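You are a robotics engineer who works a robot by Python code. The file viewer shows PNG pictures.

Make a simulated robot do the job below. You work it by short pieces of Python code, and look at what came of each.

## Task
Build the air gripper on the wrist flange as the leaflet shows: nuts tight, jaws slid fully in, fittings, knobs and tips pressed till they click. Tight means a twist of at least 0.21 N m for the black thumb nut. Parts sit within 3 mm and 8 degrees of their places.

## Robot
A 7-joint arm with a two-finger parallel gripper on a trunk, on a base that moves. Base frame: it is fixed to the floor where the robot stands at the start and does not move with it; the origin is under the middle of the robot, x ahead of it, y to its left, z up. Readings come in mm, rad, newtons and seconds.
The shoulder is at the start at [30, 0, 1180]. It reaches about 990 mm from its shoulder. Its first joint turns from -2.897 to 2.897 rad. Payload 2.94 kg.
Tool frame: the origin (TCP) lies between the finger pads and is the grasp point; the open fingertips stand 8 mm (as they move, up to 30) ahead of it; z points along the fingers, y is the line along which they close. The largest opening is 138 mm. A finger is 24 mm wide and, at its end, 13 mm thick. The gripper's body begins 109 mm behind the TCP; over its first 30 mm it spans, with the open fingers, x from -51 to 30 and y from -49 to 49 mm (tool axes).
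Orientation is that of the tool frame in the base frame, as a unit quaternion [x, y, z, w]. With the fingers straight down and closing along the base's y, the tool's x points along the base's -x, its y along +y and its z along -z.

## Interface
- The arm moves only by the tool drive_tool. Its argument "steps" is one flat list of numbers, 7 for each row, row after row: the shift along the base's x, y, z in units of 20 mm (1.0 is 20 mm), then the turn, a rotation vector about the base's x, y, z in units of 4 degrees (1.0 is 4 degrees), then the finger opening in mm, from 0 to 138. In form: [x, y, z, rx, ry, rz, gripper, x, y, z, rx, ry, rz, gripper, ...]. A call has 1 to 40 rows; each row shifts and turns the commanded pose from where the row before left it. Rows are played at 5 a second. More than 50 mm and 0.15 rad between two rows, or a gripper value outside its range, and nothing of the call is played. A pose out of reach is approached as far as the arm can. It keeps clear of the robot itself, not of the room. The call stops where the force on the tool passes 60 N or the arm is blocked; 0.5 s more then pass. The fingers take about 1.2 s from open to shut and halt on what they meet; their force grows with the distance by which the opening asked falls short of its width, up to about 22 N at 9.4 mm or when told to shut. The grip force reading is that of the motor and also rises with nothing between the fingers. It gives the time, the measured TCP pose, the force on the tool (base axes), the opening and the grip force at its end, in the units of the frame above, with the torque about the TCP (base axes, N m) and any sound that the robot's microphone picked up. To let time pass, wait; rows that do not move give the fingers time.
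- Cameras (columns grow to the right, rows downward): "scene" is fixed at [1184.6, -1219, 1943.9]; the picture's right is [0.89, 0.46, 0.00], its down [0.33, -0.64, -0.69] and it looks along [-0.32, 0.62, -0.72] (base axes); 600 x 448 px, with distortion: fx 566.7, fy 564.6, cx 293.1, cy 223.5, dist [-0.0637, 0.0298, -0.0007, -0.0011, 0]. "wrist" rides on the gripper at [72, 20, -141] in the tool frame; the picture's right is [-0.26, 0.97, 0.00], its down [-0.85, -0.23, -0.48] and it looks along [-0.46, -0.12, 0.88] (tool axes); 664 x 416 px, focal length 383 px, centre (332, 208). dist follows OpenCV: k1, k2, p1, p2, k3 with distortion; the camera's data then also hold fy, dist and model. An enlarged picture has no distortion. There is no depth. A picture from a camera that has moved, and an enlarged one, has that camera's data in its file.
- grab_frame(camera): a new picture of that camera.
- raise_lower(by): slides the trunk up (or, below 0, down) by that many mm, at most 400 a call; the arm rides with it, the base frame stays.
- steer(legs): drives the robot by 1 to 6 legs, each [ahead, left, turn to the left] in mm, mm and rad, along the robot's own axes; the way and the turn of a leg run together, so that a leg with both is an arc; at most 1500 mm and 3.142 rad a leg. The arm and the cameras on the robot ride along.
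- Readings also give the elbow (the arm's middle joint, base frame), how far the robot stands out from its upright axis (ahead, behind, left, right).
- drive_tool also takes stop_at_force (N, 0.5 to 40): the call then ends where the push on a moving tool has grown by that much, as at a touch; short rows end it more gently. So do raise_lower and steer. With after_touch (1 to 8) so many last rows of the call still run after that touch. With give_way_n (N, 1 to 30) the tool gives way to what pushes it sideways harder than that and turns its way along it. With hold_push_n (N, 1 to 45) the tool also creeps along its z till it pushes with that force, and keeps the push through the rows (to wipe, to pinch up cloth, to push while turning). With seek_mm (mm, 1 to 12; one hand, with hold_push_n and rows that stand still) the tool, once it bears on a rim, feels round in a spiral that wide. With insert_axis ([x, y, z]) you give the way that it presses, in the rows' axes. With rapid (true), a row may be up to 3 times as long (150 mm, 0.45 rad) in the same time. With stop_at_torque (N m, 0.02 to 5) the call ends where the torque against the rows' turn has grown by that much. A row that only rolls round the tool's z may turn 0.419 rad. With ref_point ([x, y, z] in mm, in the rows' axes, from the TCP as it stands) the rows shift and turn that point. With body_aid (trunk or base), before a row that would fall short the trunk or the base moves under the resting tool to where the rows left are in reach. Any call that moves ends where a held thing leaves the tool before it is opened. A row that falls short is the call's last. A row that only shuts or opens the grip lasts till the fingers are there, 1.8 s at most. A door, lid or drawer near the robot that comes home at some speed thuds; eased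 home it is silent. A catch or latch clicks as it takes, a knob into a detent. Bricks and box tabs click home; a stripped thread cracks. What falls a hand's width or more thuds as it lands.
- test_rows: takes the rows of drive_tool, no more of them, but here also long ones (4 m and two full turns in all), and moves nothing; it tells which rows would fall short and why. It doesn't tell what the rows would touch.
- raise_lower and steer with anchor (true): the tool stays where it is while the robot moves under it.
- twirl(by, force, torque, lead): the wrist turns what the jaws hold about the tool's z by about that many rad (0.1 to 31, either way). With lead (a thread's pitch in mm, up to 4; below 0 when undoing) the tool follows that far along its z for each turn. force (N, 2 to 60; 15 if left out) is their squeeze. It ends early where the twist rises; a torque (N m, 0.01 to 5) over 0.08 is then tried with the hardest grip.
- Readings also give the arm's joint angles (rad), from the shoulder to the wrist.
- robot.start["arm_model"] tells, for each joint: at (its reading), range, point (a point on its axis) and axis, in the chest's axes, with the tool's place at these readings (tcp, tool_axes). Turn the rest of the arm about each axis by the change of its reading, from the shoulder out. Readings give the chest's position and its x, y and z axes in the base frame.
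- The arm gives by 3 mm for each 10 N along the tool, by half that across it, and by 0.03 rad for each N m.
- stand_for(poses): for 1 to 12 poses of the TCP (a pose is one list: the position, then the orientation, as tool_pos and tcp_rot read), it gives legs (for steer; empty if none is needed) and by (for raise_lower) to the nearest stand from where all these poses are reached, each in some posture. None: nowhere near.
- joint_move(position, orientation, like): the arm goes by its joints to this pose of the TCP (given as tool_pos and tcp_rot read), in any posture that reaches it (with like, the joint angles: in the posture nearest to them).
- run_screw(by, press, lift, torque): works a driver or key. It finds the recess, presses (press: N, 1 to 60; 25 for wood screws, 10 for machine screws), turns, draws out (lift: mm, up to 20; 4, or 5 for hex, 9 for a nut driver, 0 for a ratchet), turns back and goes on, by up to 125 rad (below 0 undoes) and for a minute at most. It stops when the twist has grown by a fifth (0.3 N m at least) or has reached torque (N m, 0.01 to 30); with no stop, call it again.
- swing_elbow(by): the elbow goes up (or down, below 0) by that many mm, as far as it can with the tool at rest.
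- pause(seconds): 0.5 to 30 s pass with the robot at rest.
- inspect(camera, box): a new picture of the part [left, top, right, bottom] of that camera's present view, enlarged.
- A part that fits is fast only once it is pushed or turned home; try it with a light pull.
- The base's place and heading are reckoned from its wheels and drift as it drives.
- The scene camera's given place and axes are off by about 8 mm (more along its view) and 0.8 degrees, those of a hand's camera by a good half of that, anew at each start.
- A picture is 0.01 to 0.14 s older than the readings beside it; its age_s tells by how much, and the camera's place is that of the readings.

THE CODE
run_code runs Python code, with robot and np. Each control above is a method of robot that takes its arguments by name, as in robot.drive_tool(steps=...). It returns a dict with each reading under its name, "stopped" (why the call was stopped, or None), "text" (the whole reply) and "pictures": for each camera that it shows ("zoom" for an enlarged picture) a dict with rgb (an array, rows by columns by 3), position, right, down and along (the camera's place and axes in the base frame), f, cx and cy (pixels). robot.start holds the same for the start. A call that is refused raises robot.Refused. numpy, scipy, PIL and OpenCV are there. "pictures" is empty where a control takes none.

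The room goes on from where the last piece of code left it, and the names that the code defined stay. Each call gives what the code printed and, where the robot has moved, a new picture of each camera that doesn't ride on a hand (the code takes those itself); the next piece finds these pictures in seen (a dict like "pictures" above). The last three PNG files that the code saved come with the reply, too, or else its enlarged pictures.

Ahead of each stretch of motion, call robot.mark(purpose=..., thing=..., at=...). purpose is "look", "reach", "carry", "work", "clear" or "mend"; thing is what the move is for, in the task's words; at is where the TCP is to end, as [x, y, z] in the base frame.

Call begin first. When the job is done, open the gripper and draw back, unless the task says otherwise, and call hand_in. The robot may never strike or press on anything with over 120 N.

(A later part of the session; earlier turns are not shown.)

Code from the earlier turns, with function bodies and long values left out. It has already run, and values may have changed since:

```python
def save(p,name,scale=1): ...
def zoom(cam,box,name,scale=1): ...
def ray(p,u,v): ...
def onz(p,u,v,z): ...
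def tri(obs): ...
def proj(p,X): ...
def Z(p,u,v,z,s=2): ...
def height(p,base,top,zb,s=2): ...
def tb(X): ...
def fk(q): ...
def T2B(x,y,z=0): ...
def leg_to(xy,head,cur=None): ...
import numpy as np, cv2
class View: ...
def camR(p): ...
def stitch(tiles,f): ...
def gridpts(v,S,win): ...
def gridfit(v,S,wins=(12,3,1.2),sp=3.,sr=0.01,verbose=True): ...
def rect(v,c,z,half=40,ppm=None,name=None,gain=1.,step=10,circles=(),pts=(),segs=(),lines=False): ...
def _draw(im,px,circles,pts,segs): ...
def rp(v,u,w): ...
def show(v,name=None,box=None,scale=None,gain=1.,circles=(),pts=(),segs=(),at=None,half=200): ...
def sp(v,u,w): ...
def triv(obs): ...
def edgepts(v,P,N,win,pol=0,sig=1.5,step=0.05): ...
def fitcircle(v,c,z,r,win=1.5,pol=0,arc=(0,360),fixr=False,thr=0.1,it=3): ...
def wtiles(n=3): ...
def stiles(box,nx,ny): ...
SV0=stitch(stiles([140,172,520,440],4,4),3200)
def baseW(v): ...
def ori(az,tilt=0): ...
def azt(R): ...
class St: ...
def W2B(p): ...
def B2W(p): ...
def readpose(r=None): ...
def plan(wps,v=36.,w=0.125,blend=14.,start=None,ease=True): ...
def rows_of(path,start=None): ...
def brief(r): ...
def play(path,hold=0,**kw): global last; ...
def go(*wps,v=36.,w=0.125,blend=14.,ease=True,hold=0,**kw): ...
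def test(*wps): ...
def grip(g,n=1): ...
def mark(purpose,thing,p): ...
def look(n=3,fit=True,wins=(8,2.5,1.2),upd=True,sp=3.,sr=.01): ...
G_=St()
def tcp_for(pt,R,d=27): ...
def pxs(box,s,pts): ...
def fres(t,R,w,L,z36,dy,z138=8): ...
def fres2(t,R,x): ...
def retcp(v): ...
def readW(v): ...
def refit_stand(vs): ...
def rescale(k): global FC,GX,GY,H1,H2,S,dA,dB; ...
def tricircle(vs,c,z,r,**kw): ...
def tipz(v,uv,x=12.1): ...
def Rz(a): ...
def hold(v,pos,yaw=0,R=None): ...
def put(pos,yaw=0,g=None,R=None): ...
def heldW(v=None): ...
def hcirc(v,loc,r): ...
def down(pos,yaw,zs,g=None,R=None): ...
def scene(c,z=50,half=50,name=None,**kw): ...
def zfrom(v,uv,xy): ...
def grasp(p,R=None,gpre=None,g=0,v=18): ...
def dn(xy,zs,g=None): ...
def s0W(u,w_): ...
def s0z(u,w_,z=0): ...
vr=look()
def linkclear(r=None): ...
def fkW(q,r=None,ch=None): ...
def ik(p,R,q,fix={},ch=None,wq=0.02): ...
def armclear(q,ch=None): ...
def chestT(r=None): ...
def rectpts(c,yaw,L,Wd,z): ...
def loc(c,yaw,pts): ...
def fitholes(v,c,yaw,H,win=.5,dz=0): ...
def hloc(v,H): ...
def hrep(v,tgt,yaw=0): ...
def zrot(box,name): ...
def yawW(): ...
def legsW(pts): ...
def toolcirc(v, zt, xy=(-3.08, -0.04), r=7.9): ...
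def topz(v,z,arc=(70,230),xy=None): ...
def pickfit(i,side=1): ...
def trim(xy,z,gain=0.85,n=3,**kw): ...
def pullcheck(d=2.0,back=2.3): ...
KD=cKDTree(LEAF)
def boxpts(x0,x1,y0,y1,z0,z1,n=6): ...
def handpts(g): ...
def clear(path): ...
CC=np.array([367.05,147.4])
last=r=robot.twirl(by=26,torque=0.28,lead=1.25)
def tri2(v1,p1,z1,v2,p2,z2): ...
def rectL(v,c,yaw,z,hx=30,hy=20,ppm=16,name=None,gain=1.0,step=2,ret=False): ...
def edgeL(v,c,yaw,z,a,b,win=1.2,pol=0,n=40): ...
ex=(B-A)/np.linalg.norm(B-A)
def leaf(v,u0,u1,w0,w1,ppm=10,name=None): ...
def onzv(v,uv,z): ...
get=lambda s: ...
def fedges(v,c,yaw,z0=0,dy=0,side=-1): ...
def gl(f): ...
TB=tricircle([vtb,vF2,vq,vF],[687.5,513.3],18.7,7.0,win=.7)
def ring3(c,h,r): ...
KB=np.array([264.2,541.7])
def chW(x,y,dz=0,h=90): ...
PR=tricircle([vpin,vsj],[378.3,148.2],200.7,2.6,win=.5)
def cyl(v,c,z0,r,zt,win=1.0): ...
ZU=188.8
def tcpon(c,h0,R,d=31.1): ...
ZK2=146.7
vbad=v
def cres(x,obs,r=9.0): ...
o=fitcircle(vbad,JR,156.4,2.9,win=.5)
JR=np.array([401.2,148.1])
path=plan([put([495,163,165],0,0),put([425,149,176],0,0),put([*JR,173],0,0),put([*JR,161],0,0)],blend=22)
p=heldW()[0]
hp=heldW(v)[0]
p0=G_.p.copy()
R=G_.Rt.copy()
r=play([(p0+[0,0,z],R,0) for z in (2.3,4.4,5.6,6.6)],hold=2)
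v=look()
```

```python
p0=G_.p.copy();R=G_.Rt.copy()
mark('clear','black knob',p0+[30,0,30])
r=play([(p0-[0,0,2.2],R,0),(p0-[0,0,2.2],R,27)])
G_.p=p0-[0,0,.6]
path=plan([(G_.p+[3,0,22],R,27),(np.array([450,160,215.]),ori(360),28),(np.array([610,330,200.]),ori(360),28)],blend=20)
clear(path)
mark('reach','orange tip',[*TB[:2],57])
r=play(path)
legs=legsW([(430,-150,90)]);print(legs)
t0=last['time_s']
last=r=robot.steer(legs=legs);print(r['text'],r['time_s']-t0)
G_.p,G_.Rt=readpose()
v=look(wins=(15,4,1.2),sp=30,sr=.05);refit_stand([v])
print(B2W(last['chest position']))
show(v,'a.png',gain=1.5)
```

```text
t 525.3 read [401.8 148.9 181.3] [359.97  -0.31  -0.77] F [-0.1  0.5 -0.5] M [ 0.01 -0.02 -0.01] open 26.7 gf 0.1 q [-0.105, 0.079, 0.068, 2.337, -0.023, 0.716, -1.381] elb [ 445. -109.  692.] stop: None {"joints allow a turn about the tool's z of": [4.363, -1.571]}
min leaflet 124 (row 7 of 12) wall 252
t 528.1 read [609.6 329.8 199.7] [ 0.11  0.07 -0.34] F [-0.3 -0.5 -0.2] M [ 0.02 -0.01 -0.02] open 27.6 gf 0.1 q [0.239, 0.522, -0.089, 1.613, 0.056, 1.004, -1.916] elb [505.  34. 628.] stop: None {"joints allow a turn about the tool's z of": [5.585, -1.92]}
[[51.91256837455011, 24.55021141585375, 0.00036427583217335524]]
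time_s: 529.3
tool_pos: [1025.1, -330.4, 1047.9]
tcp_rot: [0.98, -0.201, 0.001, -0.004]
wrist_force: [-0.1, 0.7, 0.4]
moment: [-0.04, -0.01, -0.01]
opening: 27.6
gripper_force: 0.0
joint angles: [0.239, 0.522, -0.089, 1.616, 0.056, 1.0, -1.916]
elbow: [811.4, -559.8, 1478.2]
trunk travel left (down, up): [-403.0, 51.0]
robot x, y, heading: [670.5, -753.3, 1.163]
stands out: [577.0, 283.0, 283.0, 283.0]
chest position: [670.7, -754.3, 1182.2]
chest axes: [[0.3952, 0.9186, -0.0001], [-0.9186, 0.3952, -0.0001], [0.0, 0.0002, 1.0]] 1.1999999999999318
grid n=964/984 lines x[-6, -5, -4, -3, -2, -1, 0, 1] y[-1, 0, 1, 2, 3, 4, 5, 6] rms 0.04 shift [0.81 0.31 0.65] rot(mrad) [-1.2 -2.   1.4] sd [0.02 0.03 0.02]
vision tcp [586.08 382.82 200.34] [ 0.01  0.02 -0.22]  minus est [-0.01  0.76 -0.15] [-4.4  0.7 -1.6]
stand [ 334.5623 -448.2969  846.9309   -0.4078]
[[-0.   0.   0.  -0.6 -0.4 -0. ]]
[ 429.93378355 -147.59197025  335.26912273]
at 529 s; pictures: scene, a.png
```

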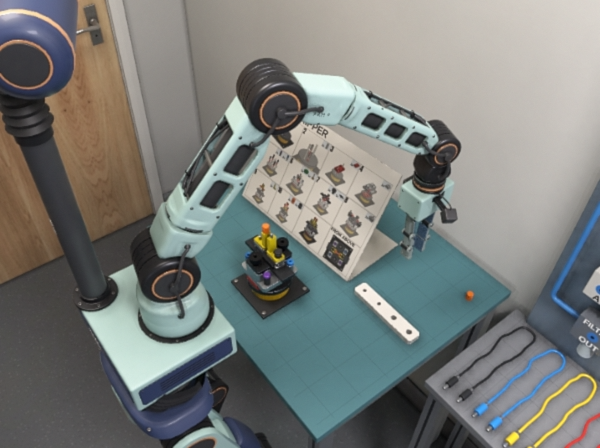

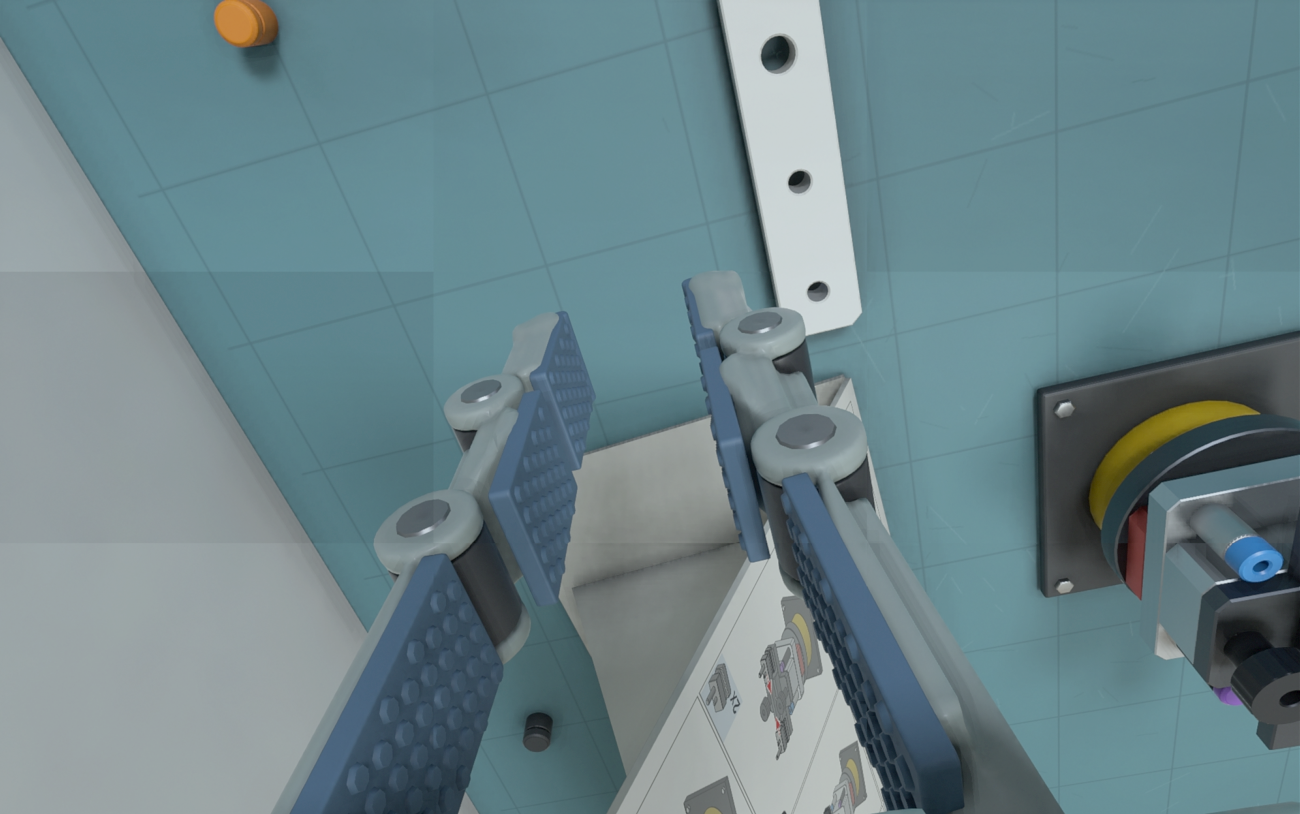

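```python
vside=v
b,t_=cyl(vside,TB,0.2,8.0,18.5,win=1.5)
c=np.array(TB[:2])
test((np.array([*c,130.]),ori(360)),(np.array([*c,34.]),ori(360)))
path=plan([(np.array([*c,125.]),ori(360),28),(np.array([*c,57.]),ori(360),28)],blend=35)
clear(path)
mark('reach','orange tip',path[-1][0])
r=play(path,hold=1)
v=look();vtb2=v
b,t_=cyl(v,c,0.2,8.0,18.5,win=1.5)
show(v,'a.png',at=[*c,10],half=200,gain=1.2,circles=[b[0],t_[0]])
show(vside,'b.png',at=[300,500,40],half=330,gain=1.6)
```

```text
bottom (array([686.62, 514.9 ,   0.5 ,   8.  ]), (36, 37)) top (array([686.84, 514.45,  18.7 ,   8.  ]), (37, 37))
every row is in reach
min leaflet 103 (row 0 of 10) wall 68
t 531.7 read [686.9 516.4  56.6] [ 0.05  0.07 -0.34] F [0.5 0.2 0.9] M [-0.01  0.01 -0.02] open 27.6 gf 0.0 q [0.365, 1.194, -0.059, 0.784, 0.061, 1.161, -1.981] elb [556. 206. 439.] stop: None {"joints allow a turn about the tool's z of": [5.236, -1.222]}
grid n=406/413 lines x[-1, 0, 1, 2] y[3, 4, 5, 6] rms 0.04 shift [ 0.16  0.77 -1.83] rot(mrad) [-1.5  0.6 -1.3] sd [0.03 0.06 0.04]
vision tcp [687.38 516.27  56.45] [ 0.04 -0.01 -0.04]  minus est [ 0.56  2.03 -0.55] [ 0.8 -0.1  0.7]
bottom (array([686.6 , 514.65,   0.5 ,   8.  ]), (37, 37)) top (array([686.59, 514.64,  18.7 ,   8.  ]), (37, 37))
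at 532 s; pictures: scene, a.png, b.png
```

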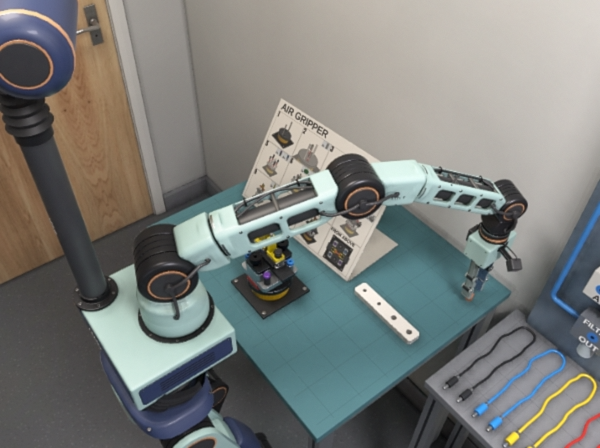

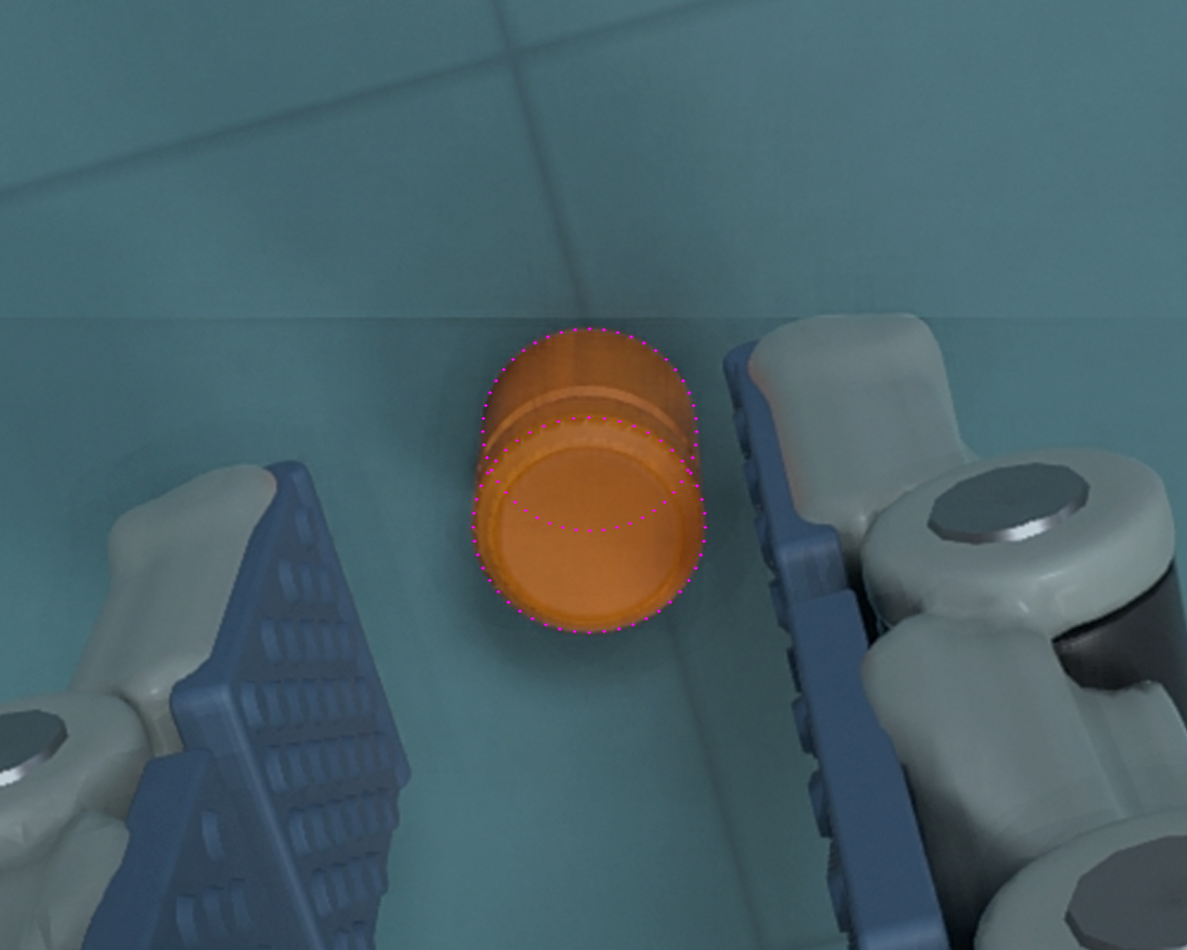

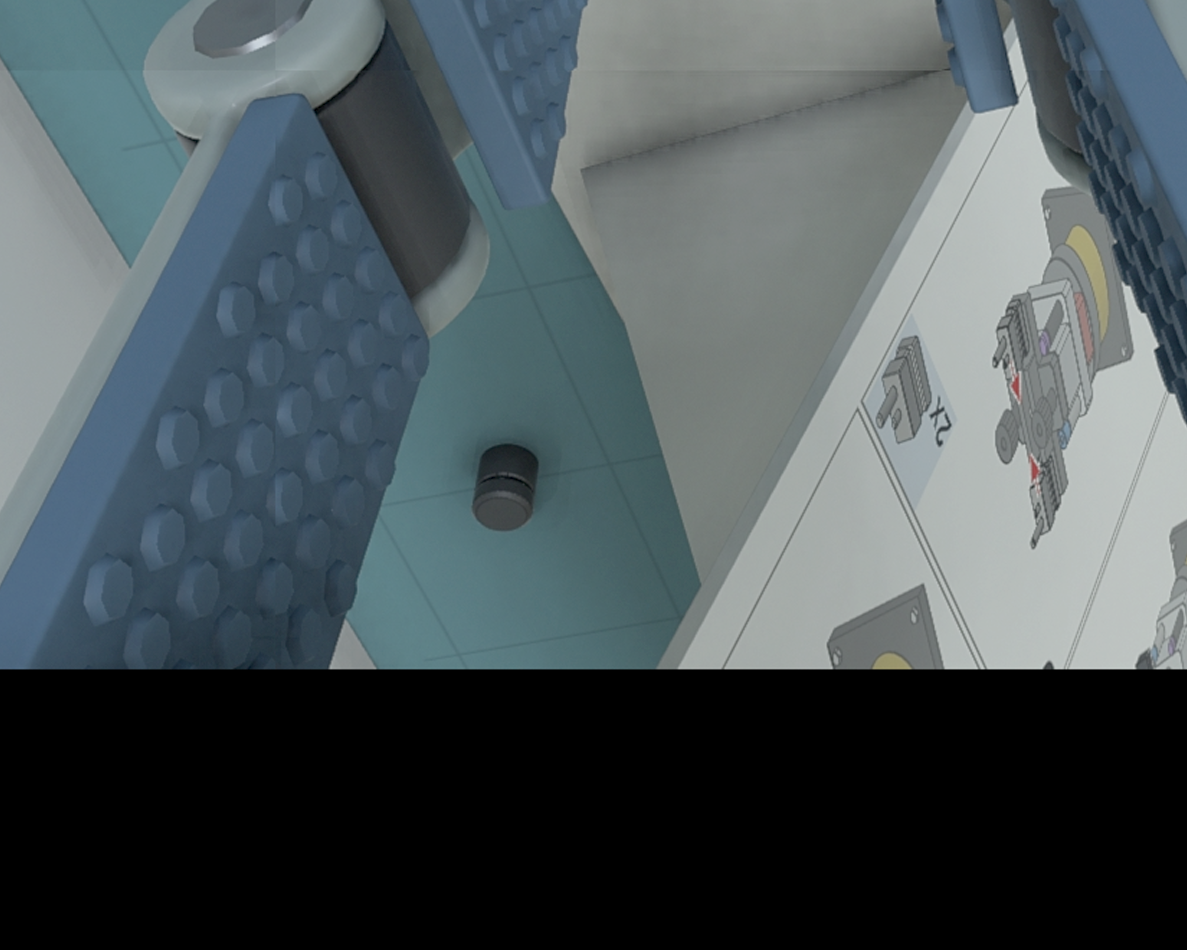

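```python
c=np.array([686.6,514.65])
t=c+(G_.p[:2]-c)*.2
mark('reach','orange tip',[*c,35])
r=grasp(np.array([*t,35.0]),gpre=26)
v=look();vtg=v
b,t_=cyl(v,np.array([c[0],v.p[1]]),0.2,8.0,18.5)
hold(v,[*((b[0][:2]+t_[0][:2])/2),0],0)
show(v,'a.png',at=[*c,10],half=200,gain=1.2,circles=[b[0],t_[0]])
vsj=scene(CC,190,35)
print(fitcircle(vsj,PR,200.85,2.6,win=.6))
show(vsj,'b.png',at=[*CC,190],half=35*vsj.f/np.linalg.norm(np.array([*CC,190])-SV0.t),circles=[(*PR,2.6)])
```

```text
t 533.2 read [686.4 513.8  34.8] [ 0.05  0.05 -0.22] F [ 0.2 -0.8 -0.3] M [ 0.03 -0.01  0.  ] open 16.4 gf 22.0 q [0.365, 1.218, -0.056, 0.799, 0.059, 1.122, -1.981] elb [556. 206. 428.] stop: None {'mean force': [-0.04, 0.11, -0.28], "joints allow a turn about the tool's z of": [5.236, -1.222]}
grid n=326/329 lines x[-1, 0, 1, 2] y[3, 4, 5, 6] rms 0.04 shift [-1.18  0.73 -1.09] rot(mrad) [-2.2 -0.7 -1.4] sd [0.04 0.06 0.05]
vision tcp [686.48 514.04  34.58] [ 0.05 -0.   -0.  ]  minus est [-0.27 -0.93 -0.42] [-0.7  0.   0.1]
bottom (array([686.6 , 514.22,   0.5 ,   8.  ]), (32, 37)) top (array([686.57, 514.12,  18.7 ,   8.  ]), (36, 37))
held at [ 0.1  -0.12 34.58]
(array([378.1133037 , 146.99540328, 200.85      ,   3.32027741]), 25, 120)
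at 533 s; pictures: scene, a.png, b.png
```

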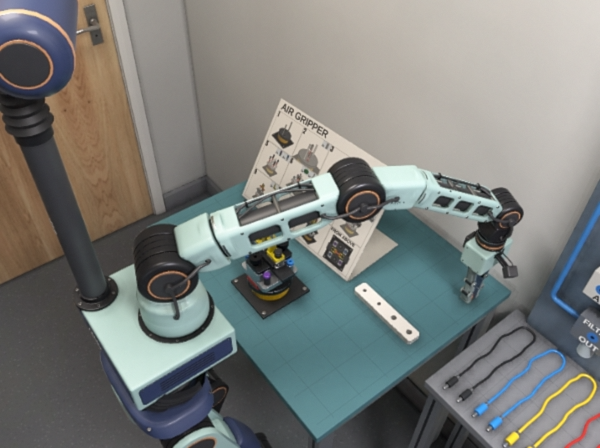

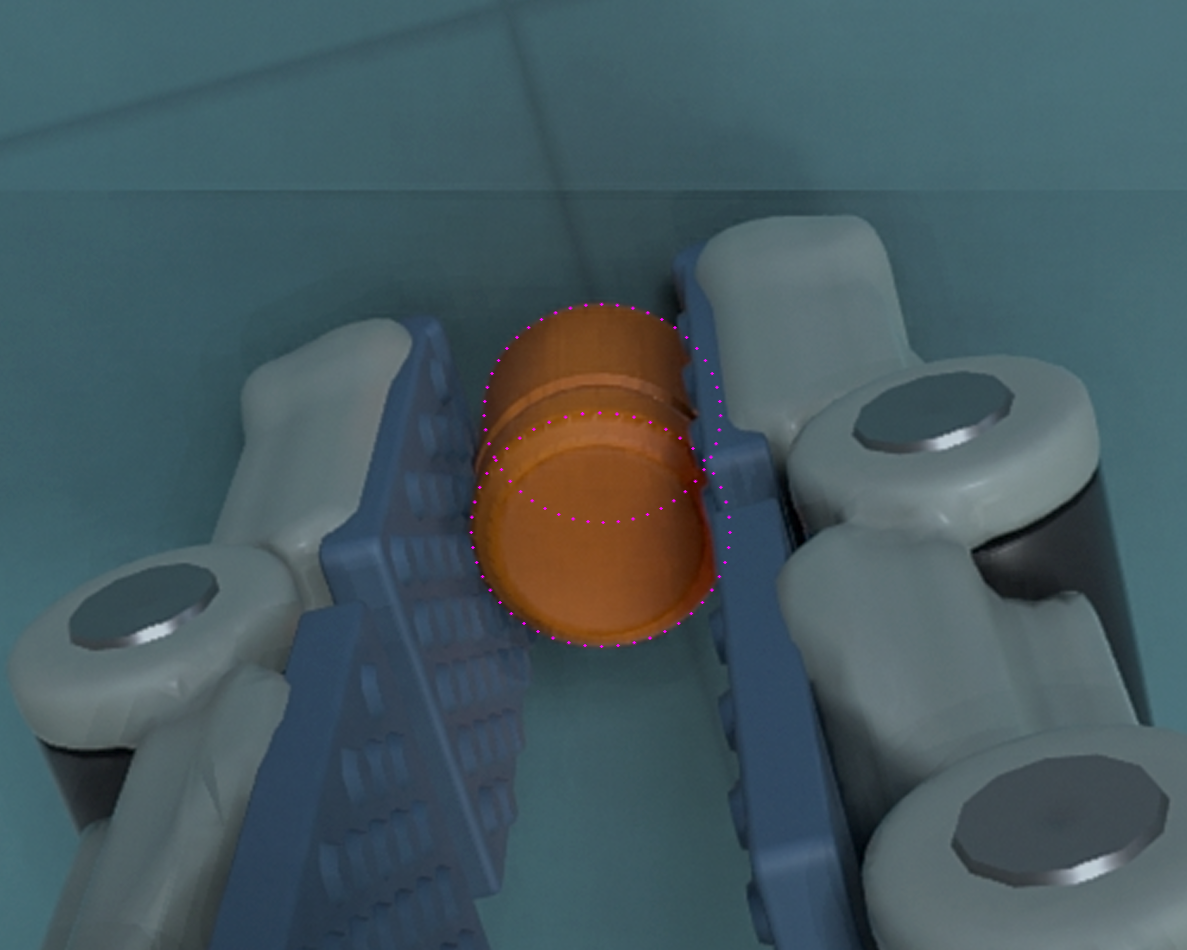

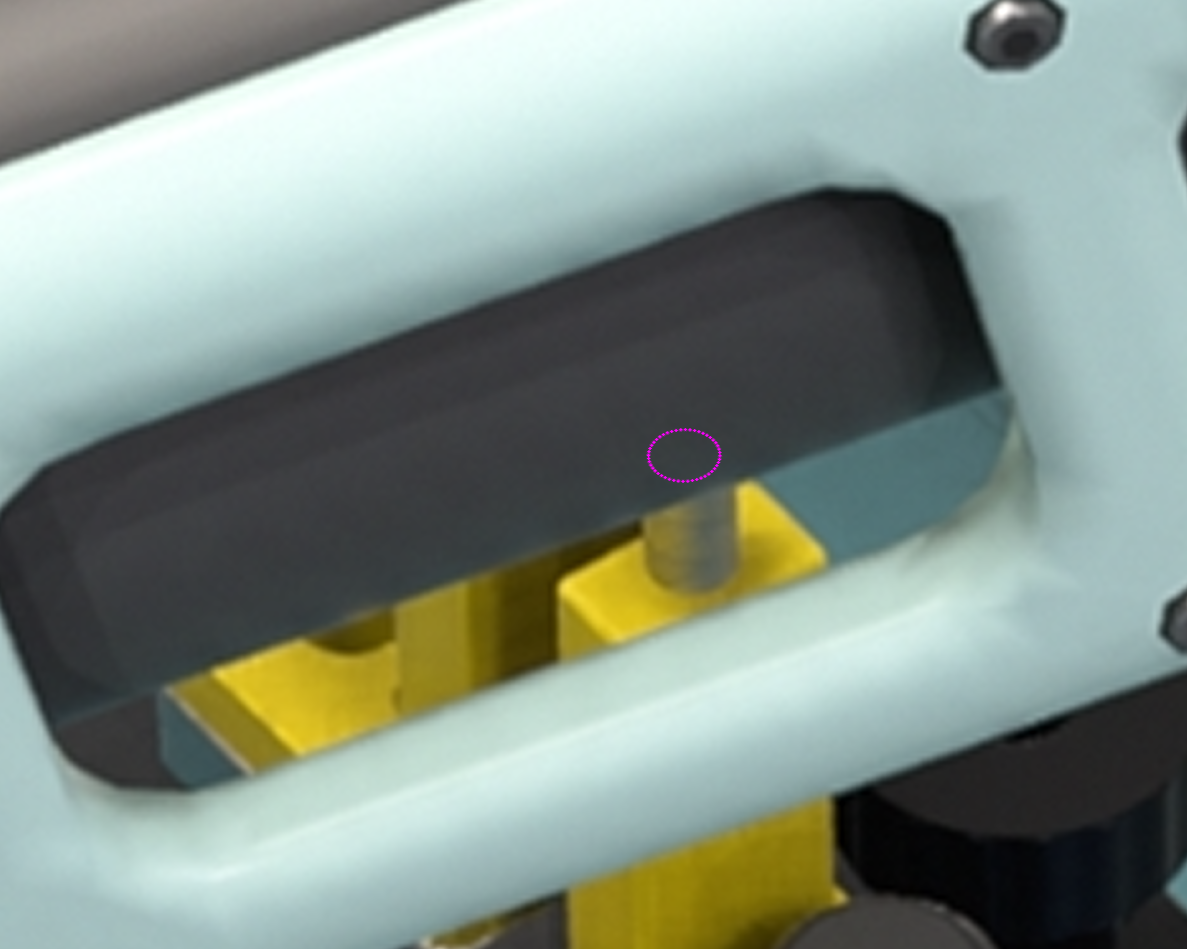

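```python
path=plan([put([680,505,70],0,0),put([560,330,200],0,0),put([420,158,222],0,0),put([*PR[:2],220],0,0),put([*PR[:2],206.5],0,0)],blend=22)
clear(path);test(*[(w[0],w[1]) for w in (path[3],path[10],path[-1])],put([*PR[:2],185],0,0)[:2])
mark('carry','orange tip',path[-1][0])
r=play(path,hold=2)
v=look();vh=v;hrep(v,[*PR[:2],206.5],0)
hp=heldW(v)[0];cyl(v,hp,hp[2]+.2,8.0,18.5)
rectL(v,PR,0,ZU,hx=30,hy=20,name='a.png',gain=1.2)
vsj=scene(PR,200,30,'b.png',gain=1.2,circles=[(*hp,8.0),(*PR[:2],ZU,3.5),(*PR,2.6)])
```

```text
min leaflet 110 (row 7 of 20) wall 69
every row is in reach
t 538.4 read [377.3 146.8 242.4] [ 0.05  0.05 -0.22] F [0.3 0.3 0. ] M [-0.02 -0.04  0.  ] open 15.7 gf 22.4 q [-0.562, -0.195, -0.33, 2.395, -0.079, 0.93, -1.285] elb [ 456. -147.  694.] stop: None {'mean force': [0.26, 0.0, -0.11], "joints allow a turn about the tool's z of": [0.349, -2.967]}
grid n=456/472 lines x[-7, -6, -5, -4, -3, -2, -1] y[-1, 0, 1, 2, 3] rms 0.06 shift [-1.16 -0.78 -1.94] rot(mrad) [-2.5  0.6 -0.9] sd [0.05 0.1  0.04]
vision tcp [376.06 146.33 241.56] [0.01 0.05 0.05]  minus est [-1.72 -1.58  0.48] [-1.   0.8 -0.7]
held - target [-1.75 -1.61  0.48] rot deg [-0.06  0.05 -0.04]
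bottom (array([376.19, 146.62, 207.48,   8.  ]), (26, 37)) top (array([376.21, 146.48, 225.68,   8.  ]), (35, 37))
at 538 s; pictures: scene, a.png, b.png
```

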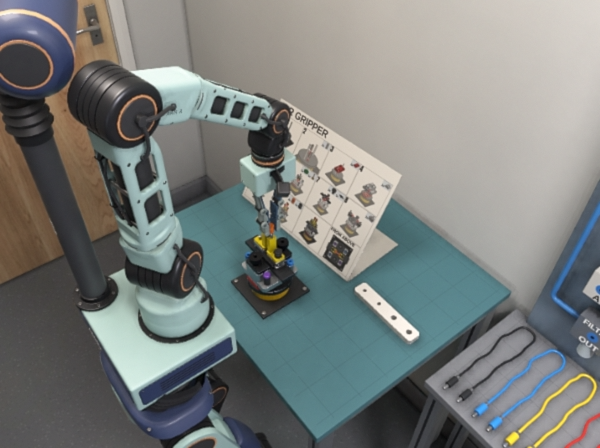

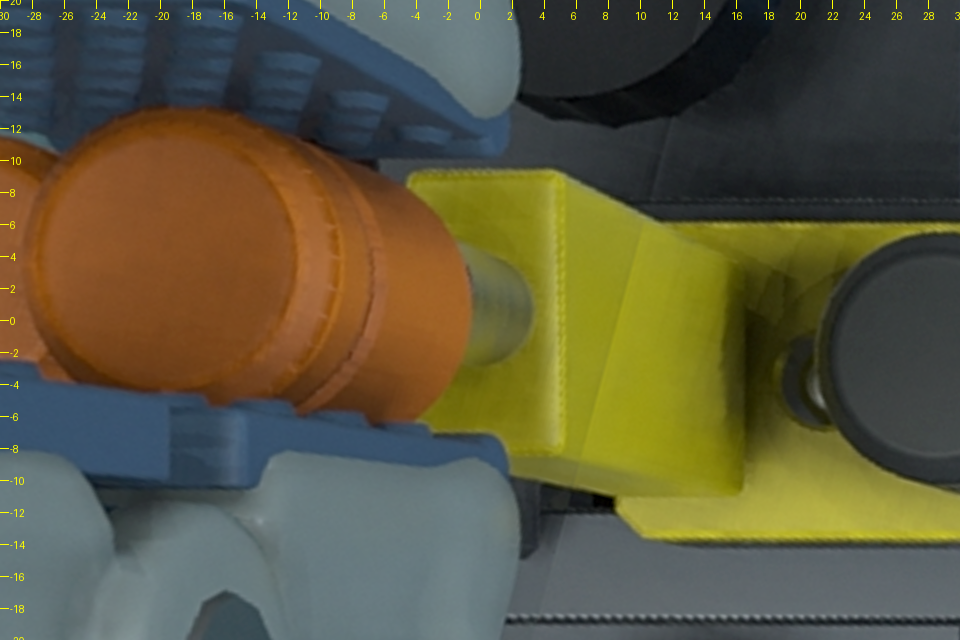

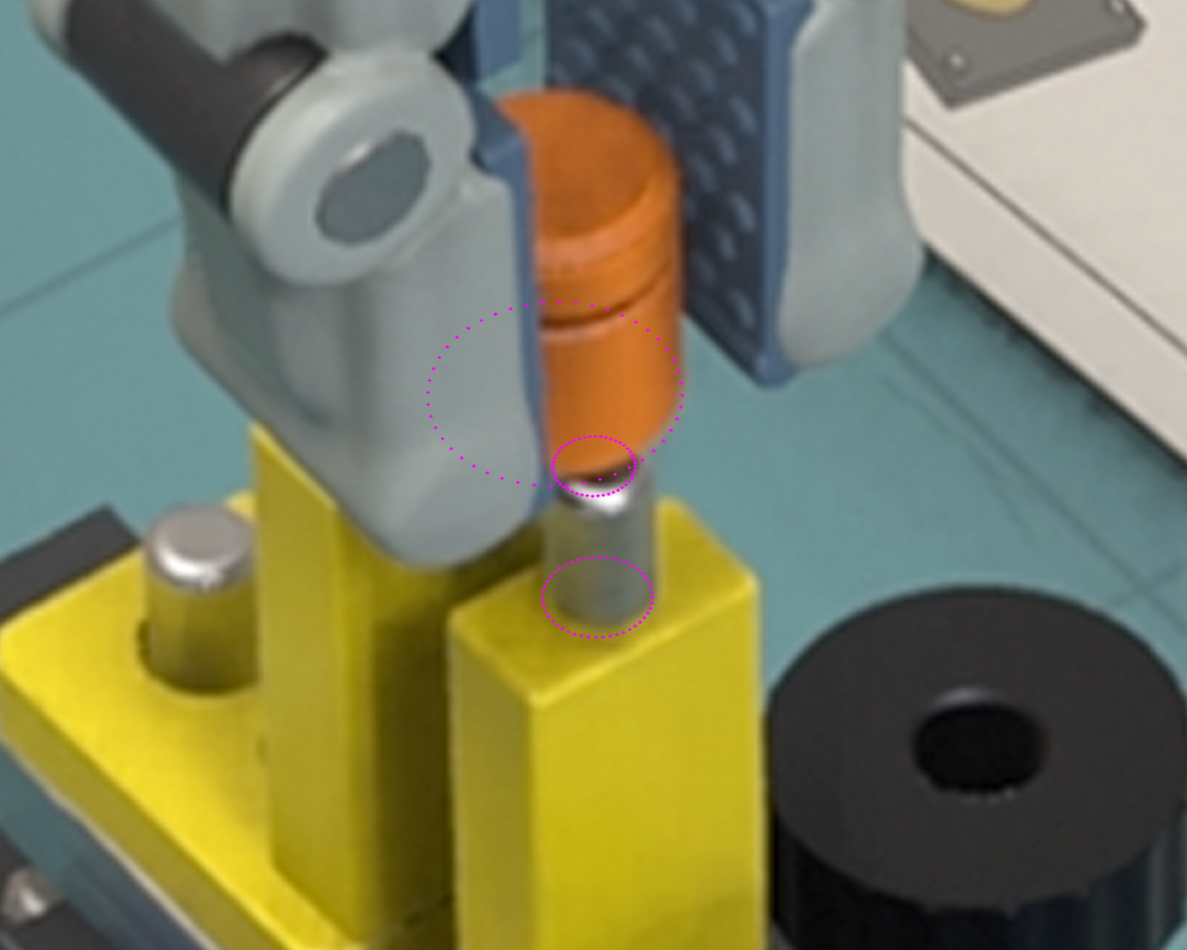

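```python
PR2=np.array([377.85,148.5])
mark('carry','orange tip',put([*PR2,ZU],0,0)[0])
r=trim(PR2,203.5,gain=.85)
v=look();hrep(v,[*PR2,203.5],0)
p=heldW()[0]
if np.linalg.norm(p[:2]-PR2)<.9:
    t=p[:2]+(PR2-p[:2])*.6
    mark('work','orange tip',put([*PR2,ZU],0,0)[0])
    r=play(dn(t,[201.8,200.6,199.4,198,196,194,192.3,191,190,189,188,187,186,185,184.2]),hold=1,stop_at_force=14)
    v=look();hrep(v,[*PR2,ZU],0)
hp=heldW(v)[0];cyl(v,hp,hp[2]+.2,8.0,18.5)
scene(PR2,195,35,'b.png',gain=1.2,circles=[(*hp,8.0)])
```

```text
t 539.3 read [379.3 147.  240. ] [ 0.05  0.05 -0.22] F [0.1 0.  0.5] M [ 0.02 -0.02 -0.01] open 15.7 gf 21.6 q [-0.56, -0.185, -0.335, 2.395, -0.077, 0.922, -1.293] elb [ 459. -142.  695.] stop: None {"joints allow a turn about the tool's z of": [0.175, -2.967]}
grid n=463/474 lines x[-7, -6, -5, -4, -3, -2, -1] y[-1, 1, 2, 3] rms 0.05 shift [-1.11 -0.55 -0.13] rot(mrad) [-2.2  0.6 -0.8] sd [0.05 0.09 0.04]
vision tcp [377.74 148.22 239.24] [0.03 0.02 0.04]  minus est [0.22 0.12 1.16] [ 0.2 -0.5  0.4]
held - target [-0.02 -0.18  1.16] rot deg [-0.05  0.02 -0.02]
t 542.7 read [378.  148.3 222.5] [ 0.05  0.09 -0.45] F [-2.  -0.2 10.6] M [-0.03  0.01  0.02] open 15.7 gf 21.9 q [-0.557, -0.152, -0.342, 2.423, -0.066, 0.859, -1.309] elb [ 452. -130.  694.] stop: None {"joints allow a turn about the tool's z of": [0.524, -1.745], 'heard': 'snap'}
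grid n=462/469 lines x[-7, -6, -5, -4, -3, -2, -1] y[-1, 1, 2, 3] rms 0.05 shift [-1.26 -0.67 -2.24] rot(mrad) [-1.3 -0.5 -0.1] sd [0.05 0.09 0.04]
vision tcp [377.69 148.48 222.69] [ 0.05  0.1  -0.11]  minus est [-0.06  0.15  3.92] [2.7 1.4 0.3]
held - target [-0.11  0.17 -0.68] rot deg [0.11 0.1  0.  ]
bottom (array([377.72, 148.81, 188.62,   8.  ]), (31, 37)) top (array([377.68, 148.62, 206.82,   8.  ]), (37, 37))
at 543 s; pictures: scene, b.png
```

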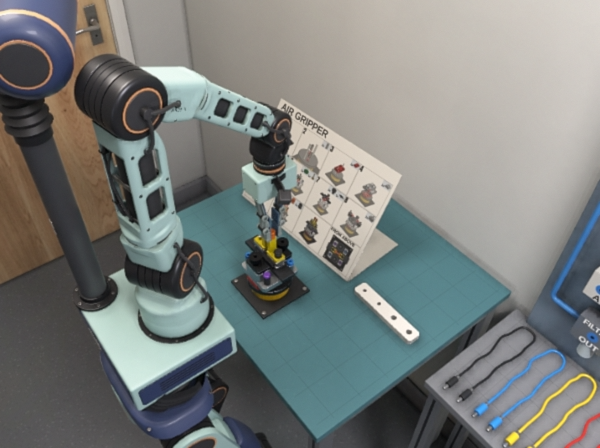

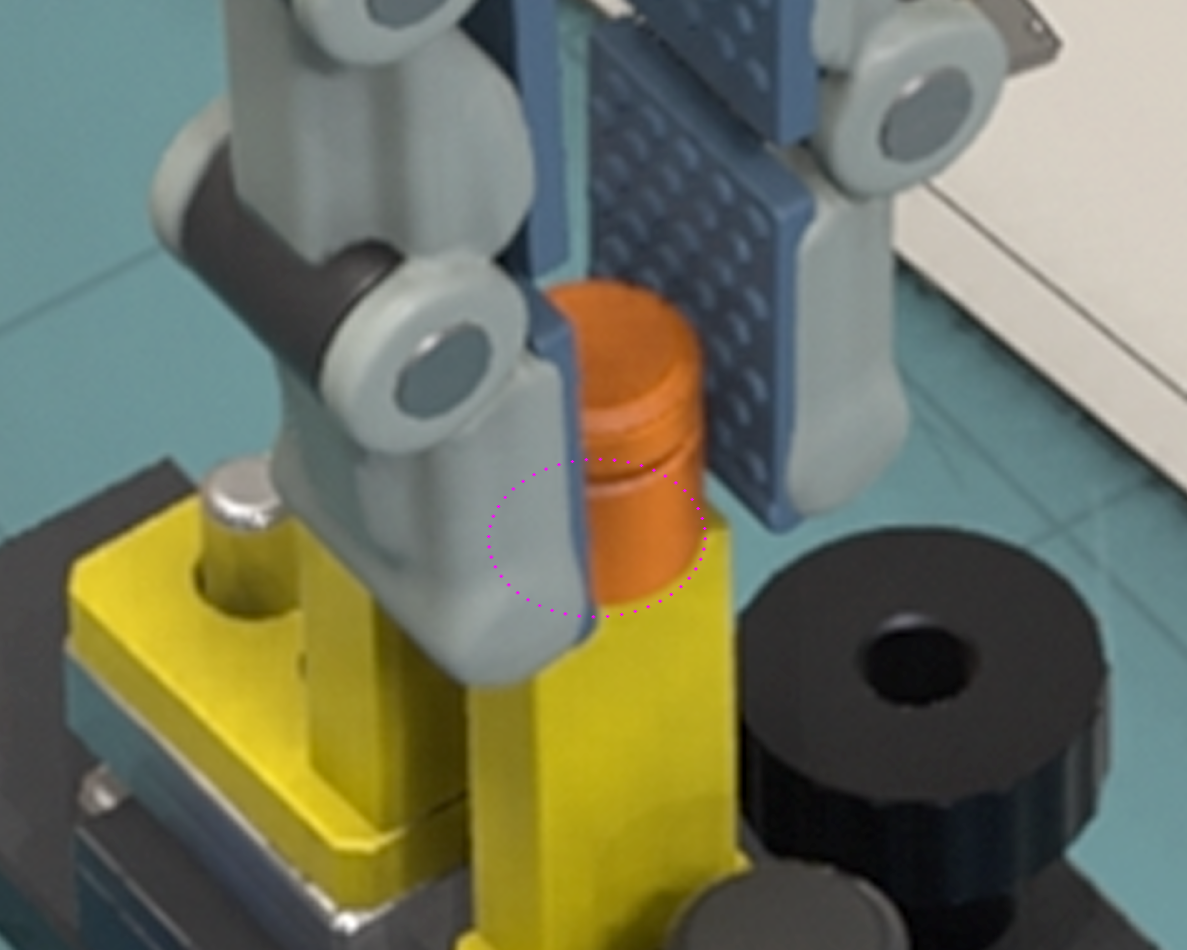

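```python
p0=G_.p.copy();R=G_.Rt.copy()
mark('work','orange tip',p0+[0,0,1.5])
r=play([(p0+[0,0,z],R,0) for z in (2.0,3.9,5.1,6.2)],hold=2)
print('pull',(G_.R.T@np.array(r['mean force'])).round(2))
v=look();vpull=v;hrep(v,[*PR2,ZU],0)
D=KD.data;m=(D[:,1]>445)&(D[:,0]>150)&(D[:,0]<380);print(D[m].min(0),D[m].max(0),np.unique(D[m&(D[:,2]>20)&(D[:,2]<200)].round(-1),axis=0)[:40])
show(vside,'b.png',at=[300,500,40],half=330,gain=1.6)
c1=onzv(vside,sp(vside,583,168),2);print('fin foot back',c1,'fin foot front',onzv(vside,sp(vside,945,70),2))
for px in ((625,325),(700,585)):
    d=vside.R@vside.dirs(sp(vside,*px));n=ex;P=vside.t+d*((c1-vside.t)@n)/(d@n);print(P.round(1))
show(vr,'a.png',at=[250,480,60],half=520,gain=1.6)
```

```text
t 544.0 read [379.4 148.8 223.9] [ 0.05  0.05 -0.22] F [ 0.1  0.2 -1.7] M [-0.02  0.01  0.01] open 15.7 gf 21.8 q [-0.557, -0.155, -0.342, 2.421, -0.068, 0.866, -1.307] elb [ 453. -131.  693.] stop: None {'mean force': [-0.33, 0.09, -1.24], "joints allow a turn about the tool's z of": [0.0, -1.745]}
pull [-0.34 -0.05 -1.24]
grid n=462/470 lines x[-7, -6, -5, -4, -3, -2, -1] y[-1, 1, 2, 3] rms 0.05 shift [-1.54 -0.19  0.62] rot(mrad) [-1.2 -1.6 -0.6] sd [0.05 0.09 0.04]
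vision tcp [378.15 148.12 223.75] [0.04 0.06 0.04]  minus est [ 0.45 -0.36 -5.14] [-2.6 -0.7 -0.1]
held - target [ 0.36 -0.28  0.38] rot deg [-0.04  0.06 -0.01]
[226.93281812 445.01157804 236.88288747] [377.71950531 458.32377708 259.25290273] []
fin foot back [371.96949824 483.51639261   2.        ] fin foot front [379.61946143 383.45773843   2.        ]
[373.3 467.3  60.9]
[375.1 446.5 132.3]
at 544 s; pictures: scene, b.png, a.png
```

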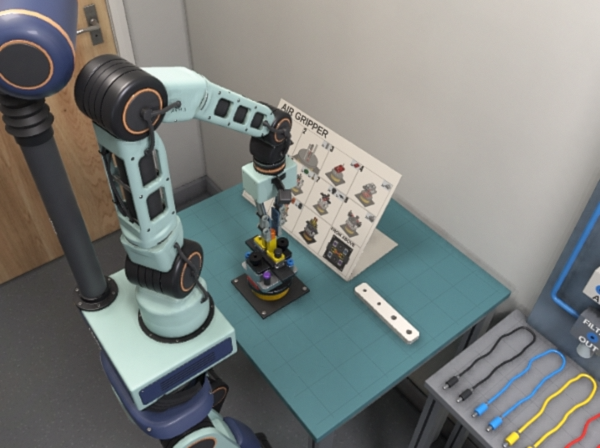

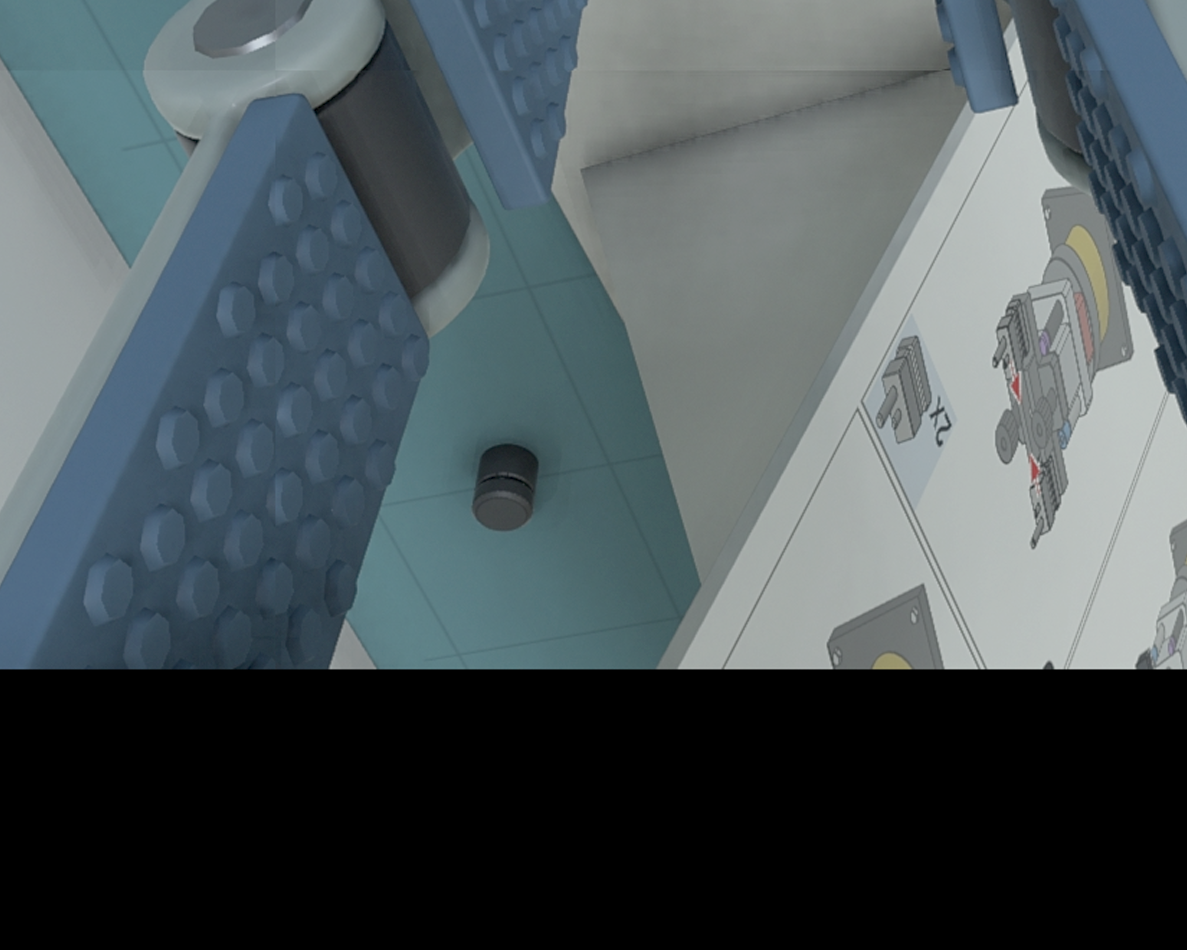

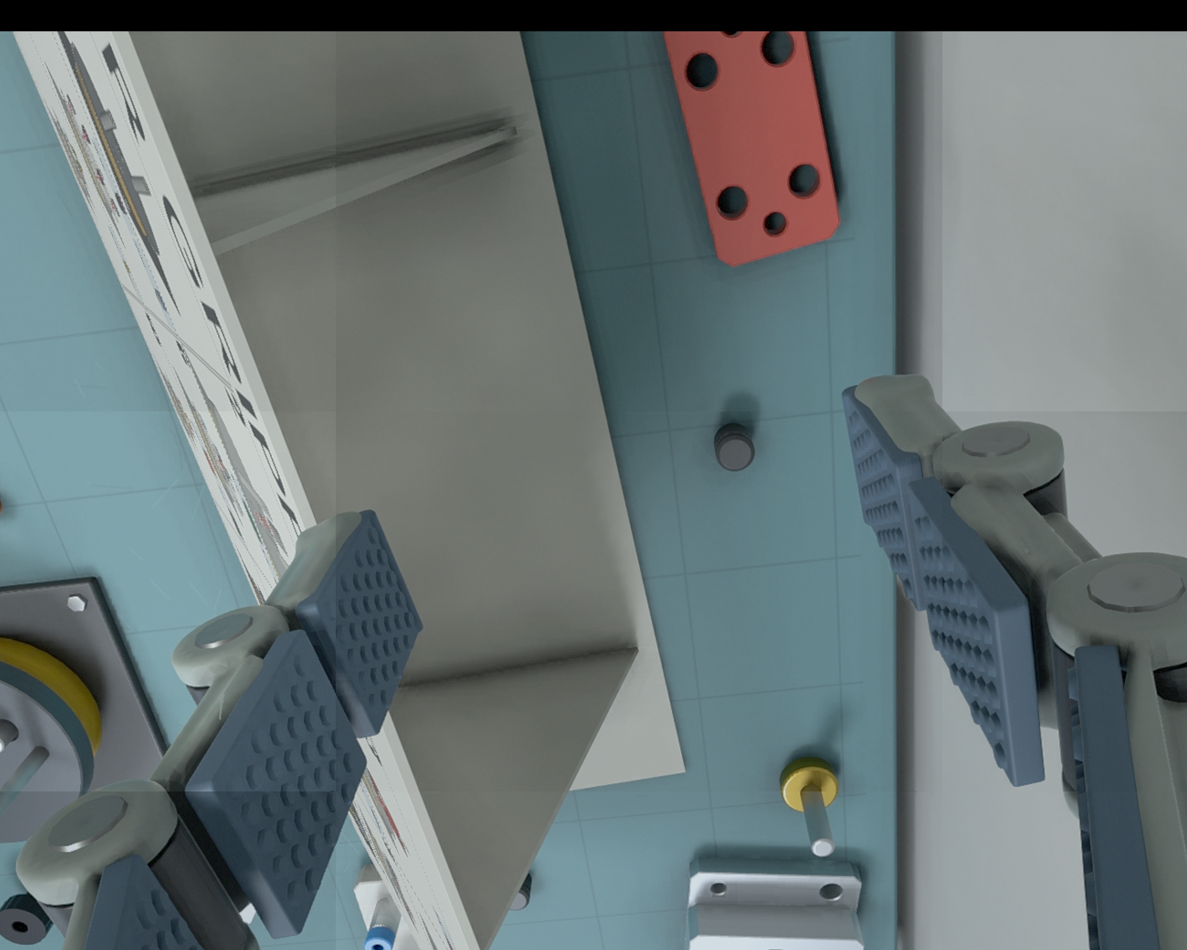

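```python
p0=G_.p.copy();R=G_.Rt.copy()
r=play([(p0+[0,0,1.4],R,0)],hold=2)
print('pull',(G_.R.T@np.array(r['mean force'])).round(2))
mark('clear','orange tip',p0+[0,0,30])
r=play([(p0-[0,0,.9],R,0),(p0-[0,0,.9],R,25)])
G_.p=p0-[0,0,.3]
r=play(plan([(G_.p+[0,0,26],R,26),(G_.p+[-6,25,40],R,28)],v=22,blend=10))
mark('reach','black knob',[*KB,57])
last=r=robot.raise_lower(by=50);print(r['text'])
G_.p,G_.Rt=readpose()
v=look();vtop=v
show(v,'a.png',at=[*CC,170],half=330,gain=1.4)
W=[(np.array([345,290,322.]),ori(320),28),(np.array([290,410,324.]),ori(240),28),(np.array([272,492,320.]),ori(195),28),(np.array([*KB,225.]),ori(180),28),(np.array([*KB,140.]),ori(180),28)]
path=plan(W,blend=25);clear(path)
test(*[(w[0],w[1]) for w in W],(np.array([*KB,33.]),ori(180)))
q=np.array(last['joint angles'])
for p_,R_,g_ in path[::3]+[(np.array([*KB,z]),ori(180),0) for z in (57,33)]:
    q,e=ik(p_,R_,q);print(p_.round(),q.round(2),round(e,1),armclear(q))
```

```text
t 544.7 read [379.7 149.2 224.2] [359.94  -0.14   0.09] F [ 2.  -0.3 -6.6] M [-0.02 -0.05  0.  ] open 15.7 gf 21.8 q [-0.557, -0.155, -0.34, 2.419, -0.07, 0.869, -1.306] elb [ 453. -131.  693.] stop: None {'mean force': [1.1, -0.73, -5.85], "joints allow a turn about the tool's z of": [0.0, -1.745]}
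pull [ 1.3  -0.23 -5.85]
t 545.5 read [379.  150.  223.9] [359.94  -0.     0.  ] F [ 0.4  0.4 -0.4] M [ 0.02 -0.02  0.  ] open 24.6 gf 0.0 q [-0.557, -0.152, -0.34, 2.417, -0.068, 0.866, -1.307] elb [ 451. -133.  698.] stop: None {"joints allow a turn about the tool's z of": [0.0, -1.745]}
t 547.3 read [371.7 173.9 262.6] [359.94  -0.14   0.09] F [-0.3  0.1  0.3] M [-0.01  0.01  0.  ] open 28.4 gf 0.2 q [-0.557, -0.143, -0.332, 2.281, -0.058, 0.998, -1.311] elb [ 451. -131.  697.] stop: None {"joints allow a turn about the tool's z of": [0.349, -1.745]}
time_s: 548.5
tool_pos: [744.2, -436.4, 1159.6]
tcp_rot: [0.979, -0.203, 0.001, 0.001]
wrist_force: [0.2, 0.1, 0.0]
moment: [0.01, 0.0, -0.03]
opening: 28.4
gripper_force: 0.1
joint angles: [-0.576, -0.145, -0.349, 2.281, -0.061, 0.997, -1.307]
elbow: [698.3, -744.7, 1593.8]
trunk travel left (down, up): [-453.0, 1.0]
robot x, y, heading: [670.5, -753.0, 1.163]
stands out: [369.0, 283.0, 283.0, 283.0]
chest position: [670.8, -755.0, 1232.3]
chest axes: [[0.3952, 0.9186, 0.0], [-0.9186, 0.3952, 0.0], [0.0, 0.0, 1.0]]
grid n=500/513 lines x[-7, -6, -5, -4, -3, -2, -1] y[-1, 1, 2, 3, 4, 5] rms 0.05 shift [-0.77 -0.92 -0.44] rot(mrad) [-1.5 -0.1 -0.7] sd [0.06 0.1  0.05]
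vision tcp [370.88 173.73 313.05] [ 0.05 -0.09  0.2 ]  minus est [-0.44  0.35  0.38] [-1.9  0.8  2. ]
min leaflet 22 (row 25 of 32) wall 40
every row is in reach
[370. 177. 313.] [-0.58 -0.13 -0.35  2.27 -0.05  1.   -1.29] 0.0 (array([ 448., -125.,  746.]), 593, 429, 324)
[360. 224. 317.] [-0.56  0.   -0.36  2.13  0.    1.01 -1.07] 0.0 (array([423., -84., 745.]), 593, 403, 286)
[346. 284. 321.] [-0.56  0.17 -0.39  1.93  0.07  1.06 -0.76] 0.0 (array([393., -34., 735.]), 592, 376, 242)
[332. 319. 322.] [-0.59  0.27 -0.44  1.8   0.13  1.1  -0.42] 0.0 (array([372.,  -5., 724.]), 588, 362, 219)
[317. 351. 323.] [-0.62  0.37 -0.49  1.68  0.19  1.14 -0.08] 0.0 (array([351.,  20., 710.]), 580, 351, 201)
[303. 382. 324.] [-0.64  0.48 -0.54  1.54  0.26  1.2   0.26] 0.0 (array([330.,  45., 692.]), 567, 344, 187)
[289. 415. 324.] [-0.65  0.59 -0.6   1.38  0.34  1.27  0.6 ] 0.0 (array([310.,  72., 669.]), 546, 339, 177)
[280. 453. 322.] [-0.62  0.72 -0.65  1.19  0.42  1.36  0.95] 0.0 (array([297., 105., 637.]), 510, 335, 172)
[272. 492. 314.] [-0.56  0.87 -0.68  0.95  0.5   1.46  1.32] 0.0 (array([294., 142., 597.]), 457, 328, 170)
[265. 538. 226.] [-0.47  1.11 -0.66  0.75  0.59  1.42  1.6 ] 0.0 (array([297., 189., 523.]), 371, 245, 117)
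[264. 542. 146.] [-0.47  1.2  -0.64  0.79  0.62  1.29  1.59] 0.0 (array([290., 198., 489.]), 341, 174, 93)
[264. 542.  57.] [-0.46  1.34 -0.61  0.78  0.65  1.17  1.58] 0.0 (array([288., 210., 442.]), 302, 96, 93)
[264. 542.  33.] [-0.45  1.38 -0.6   0.75  0.66  1.14  1.59] 0.0 (array([290., 213., 426.]), 290, 75, 93)
at 548 s; pictures: scene, a.png
```

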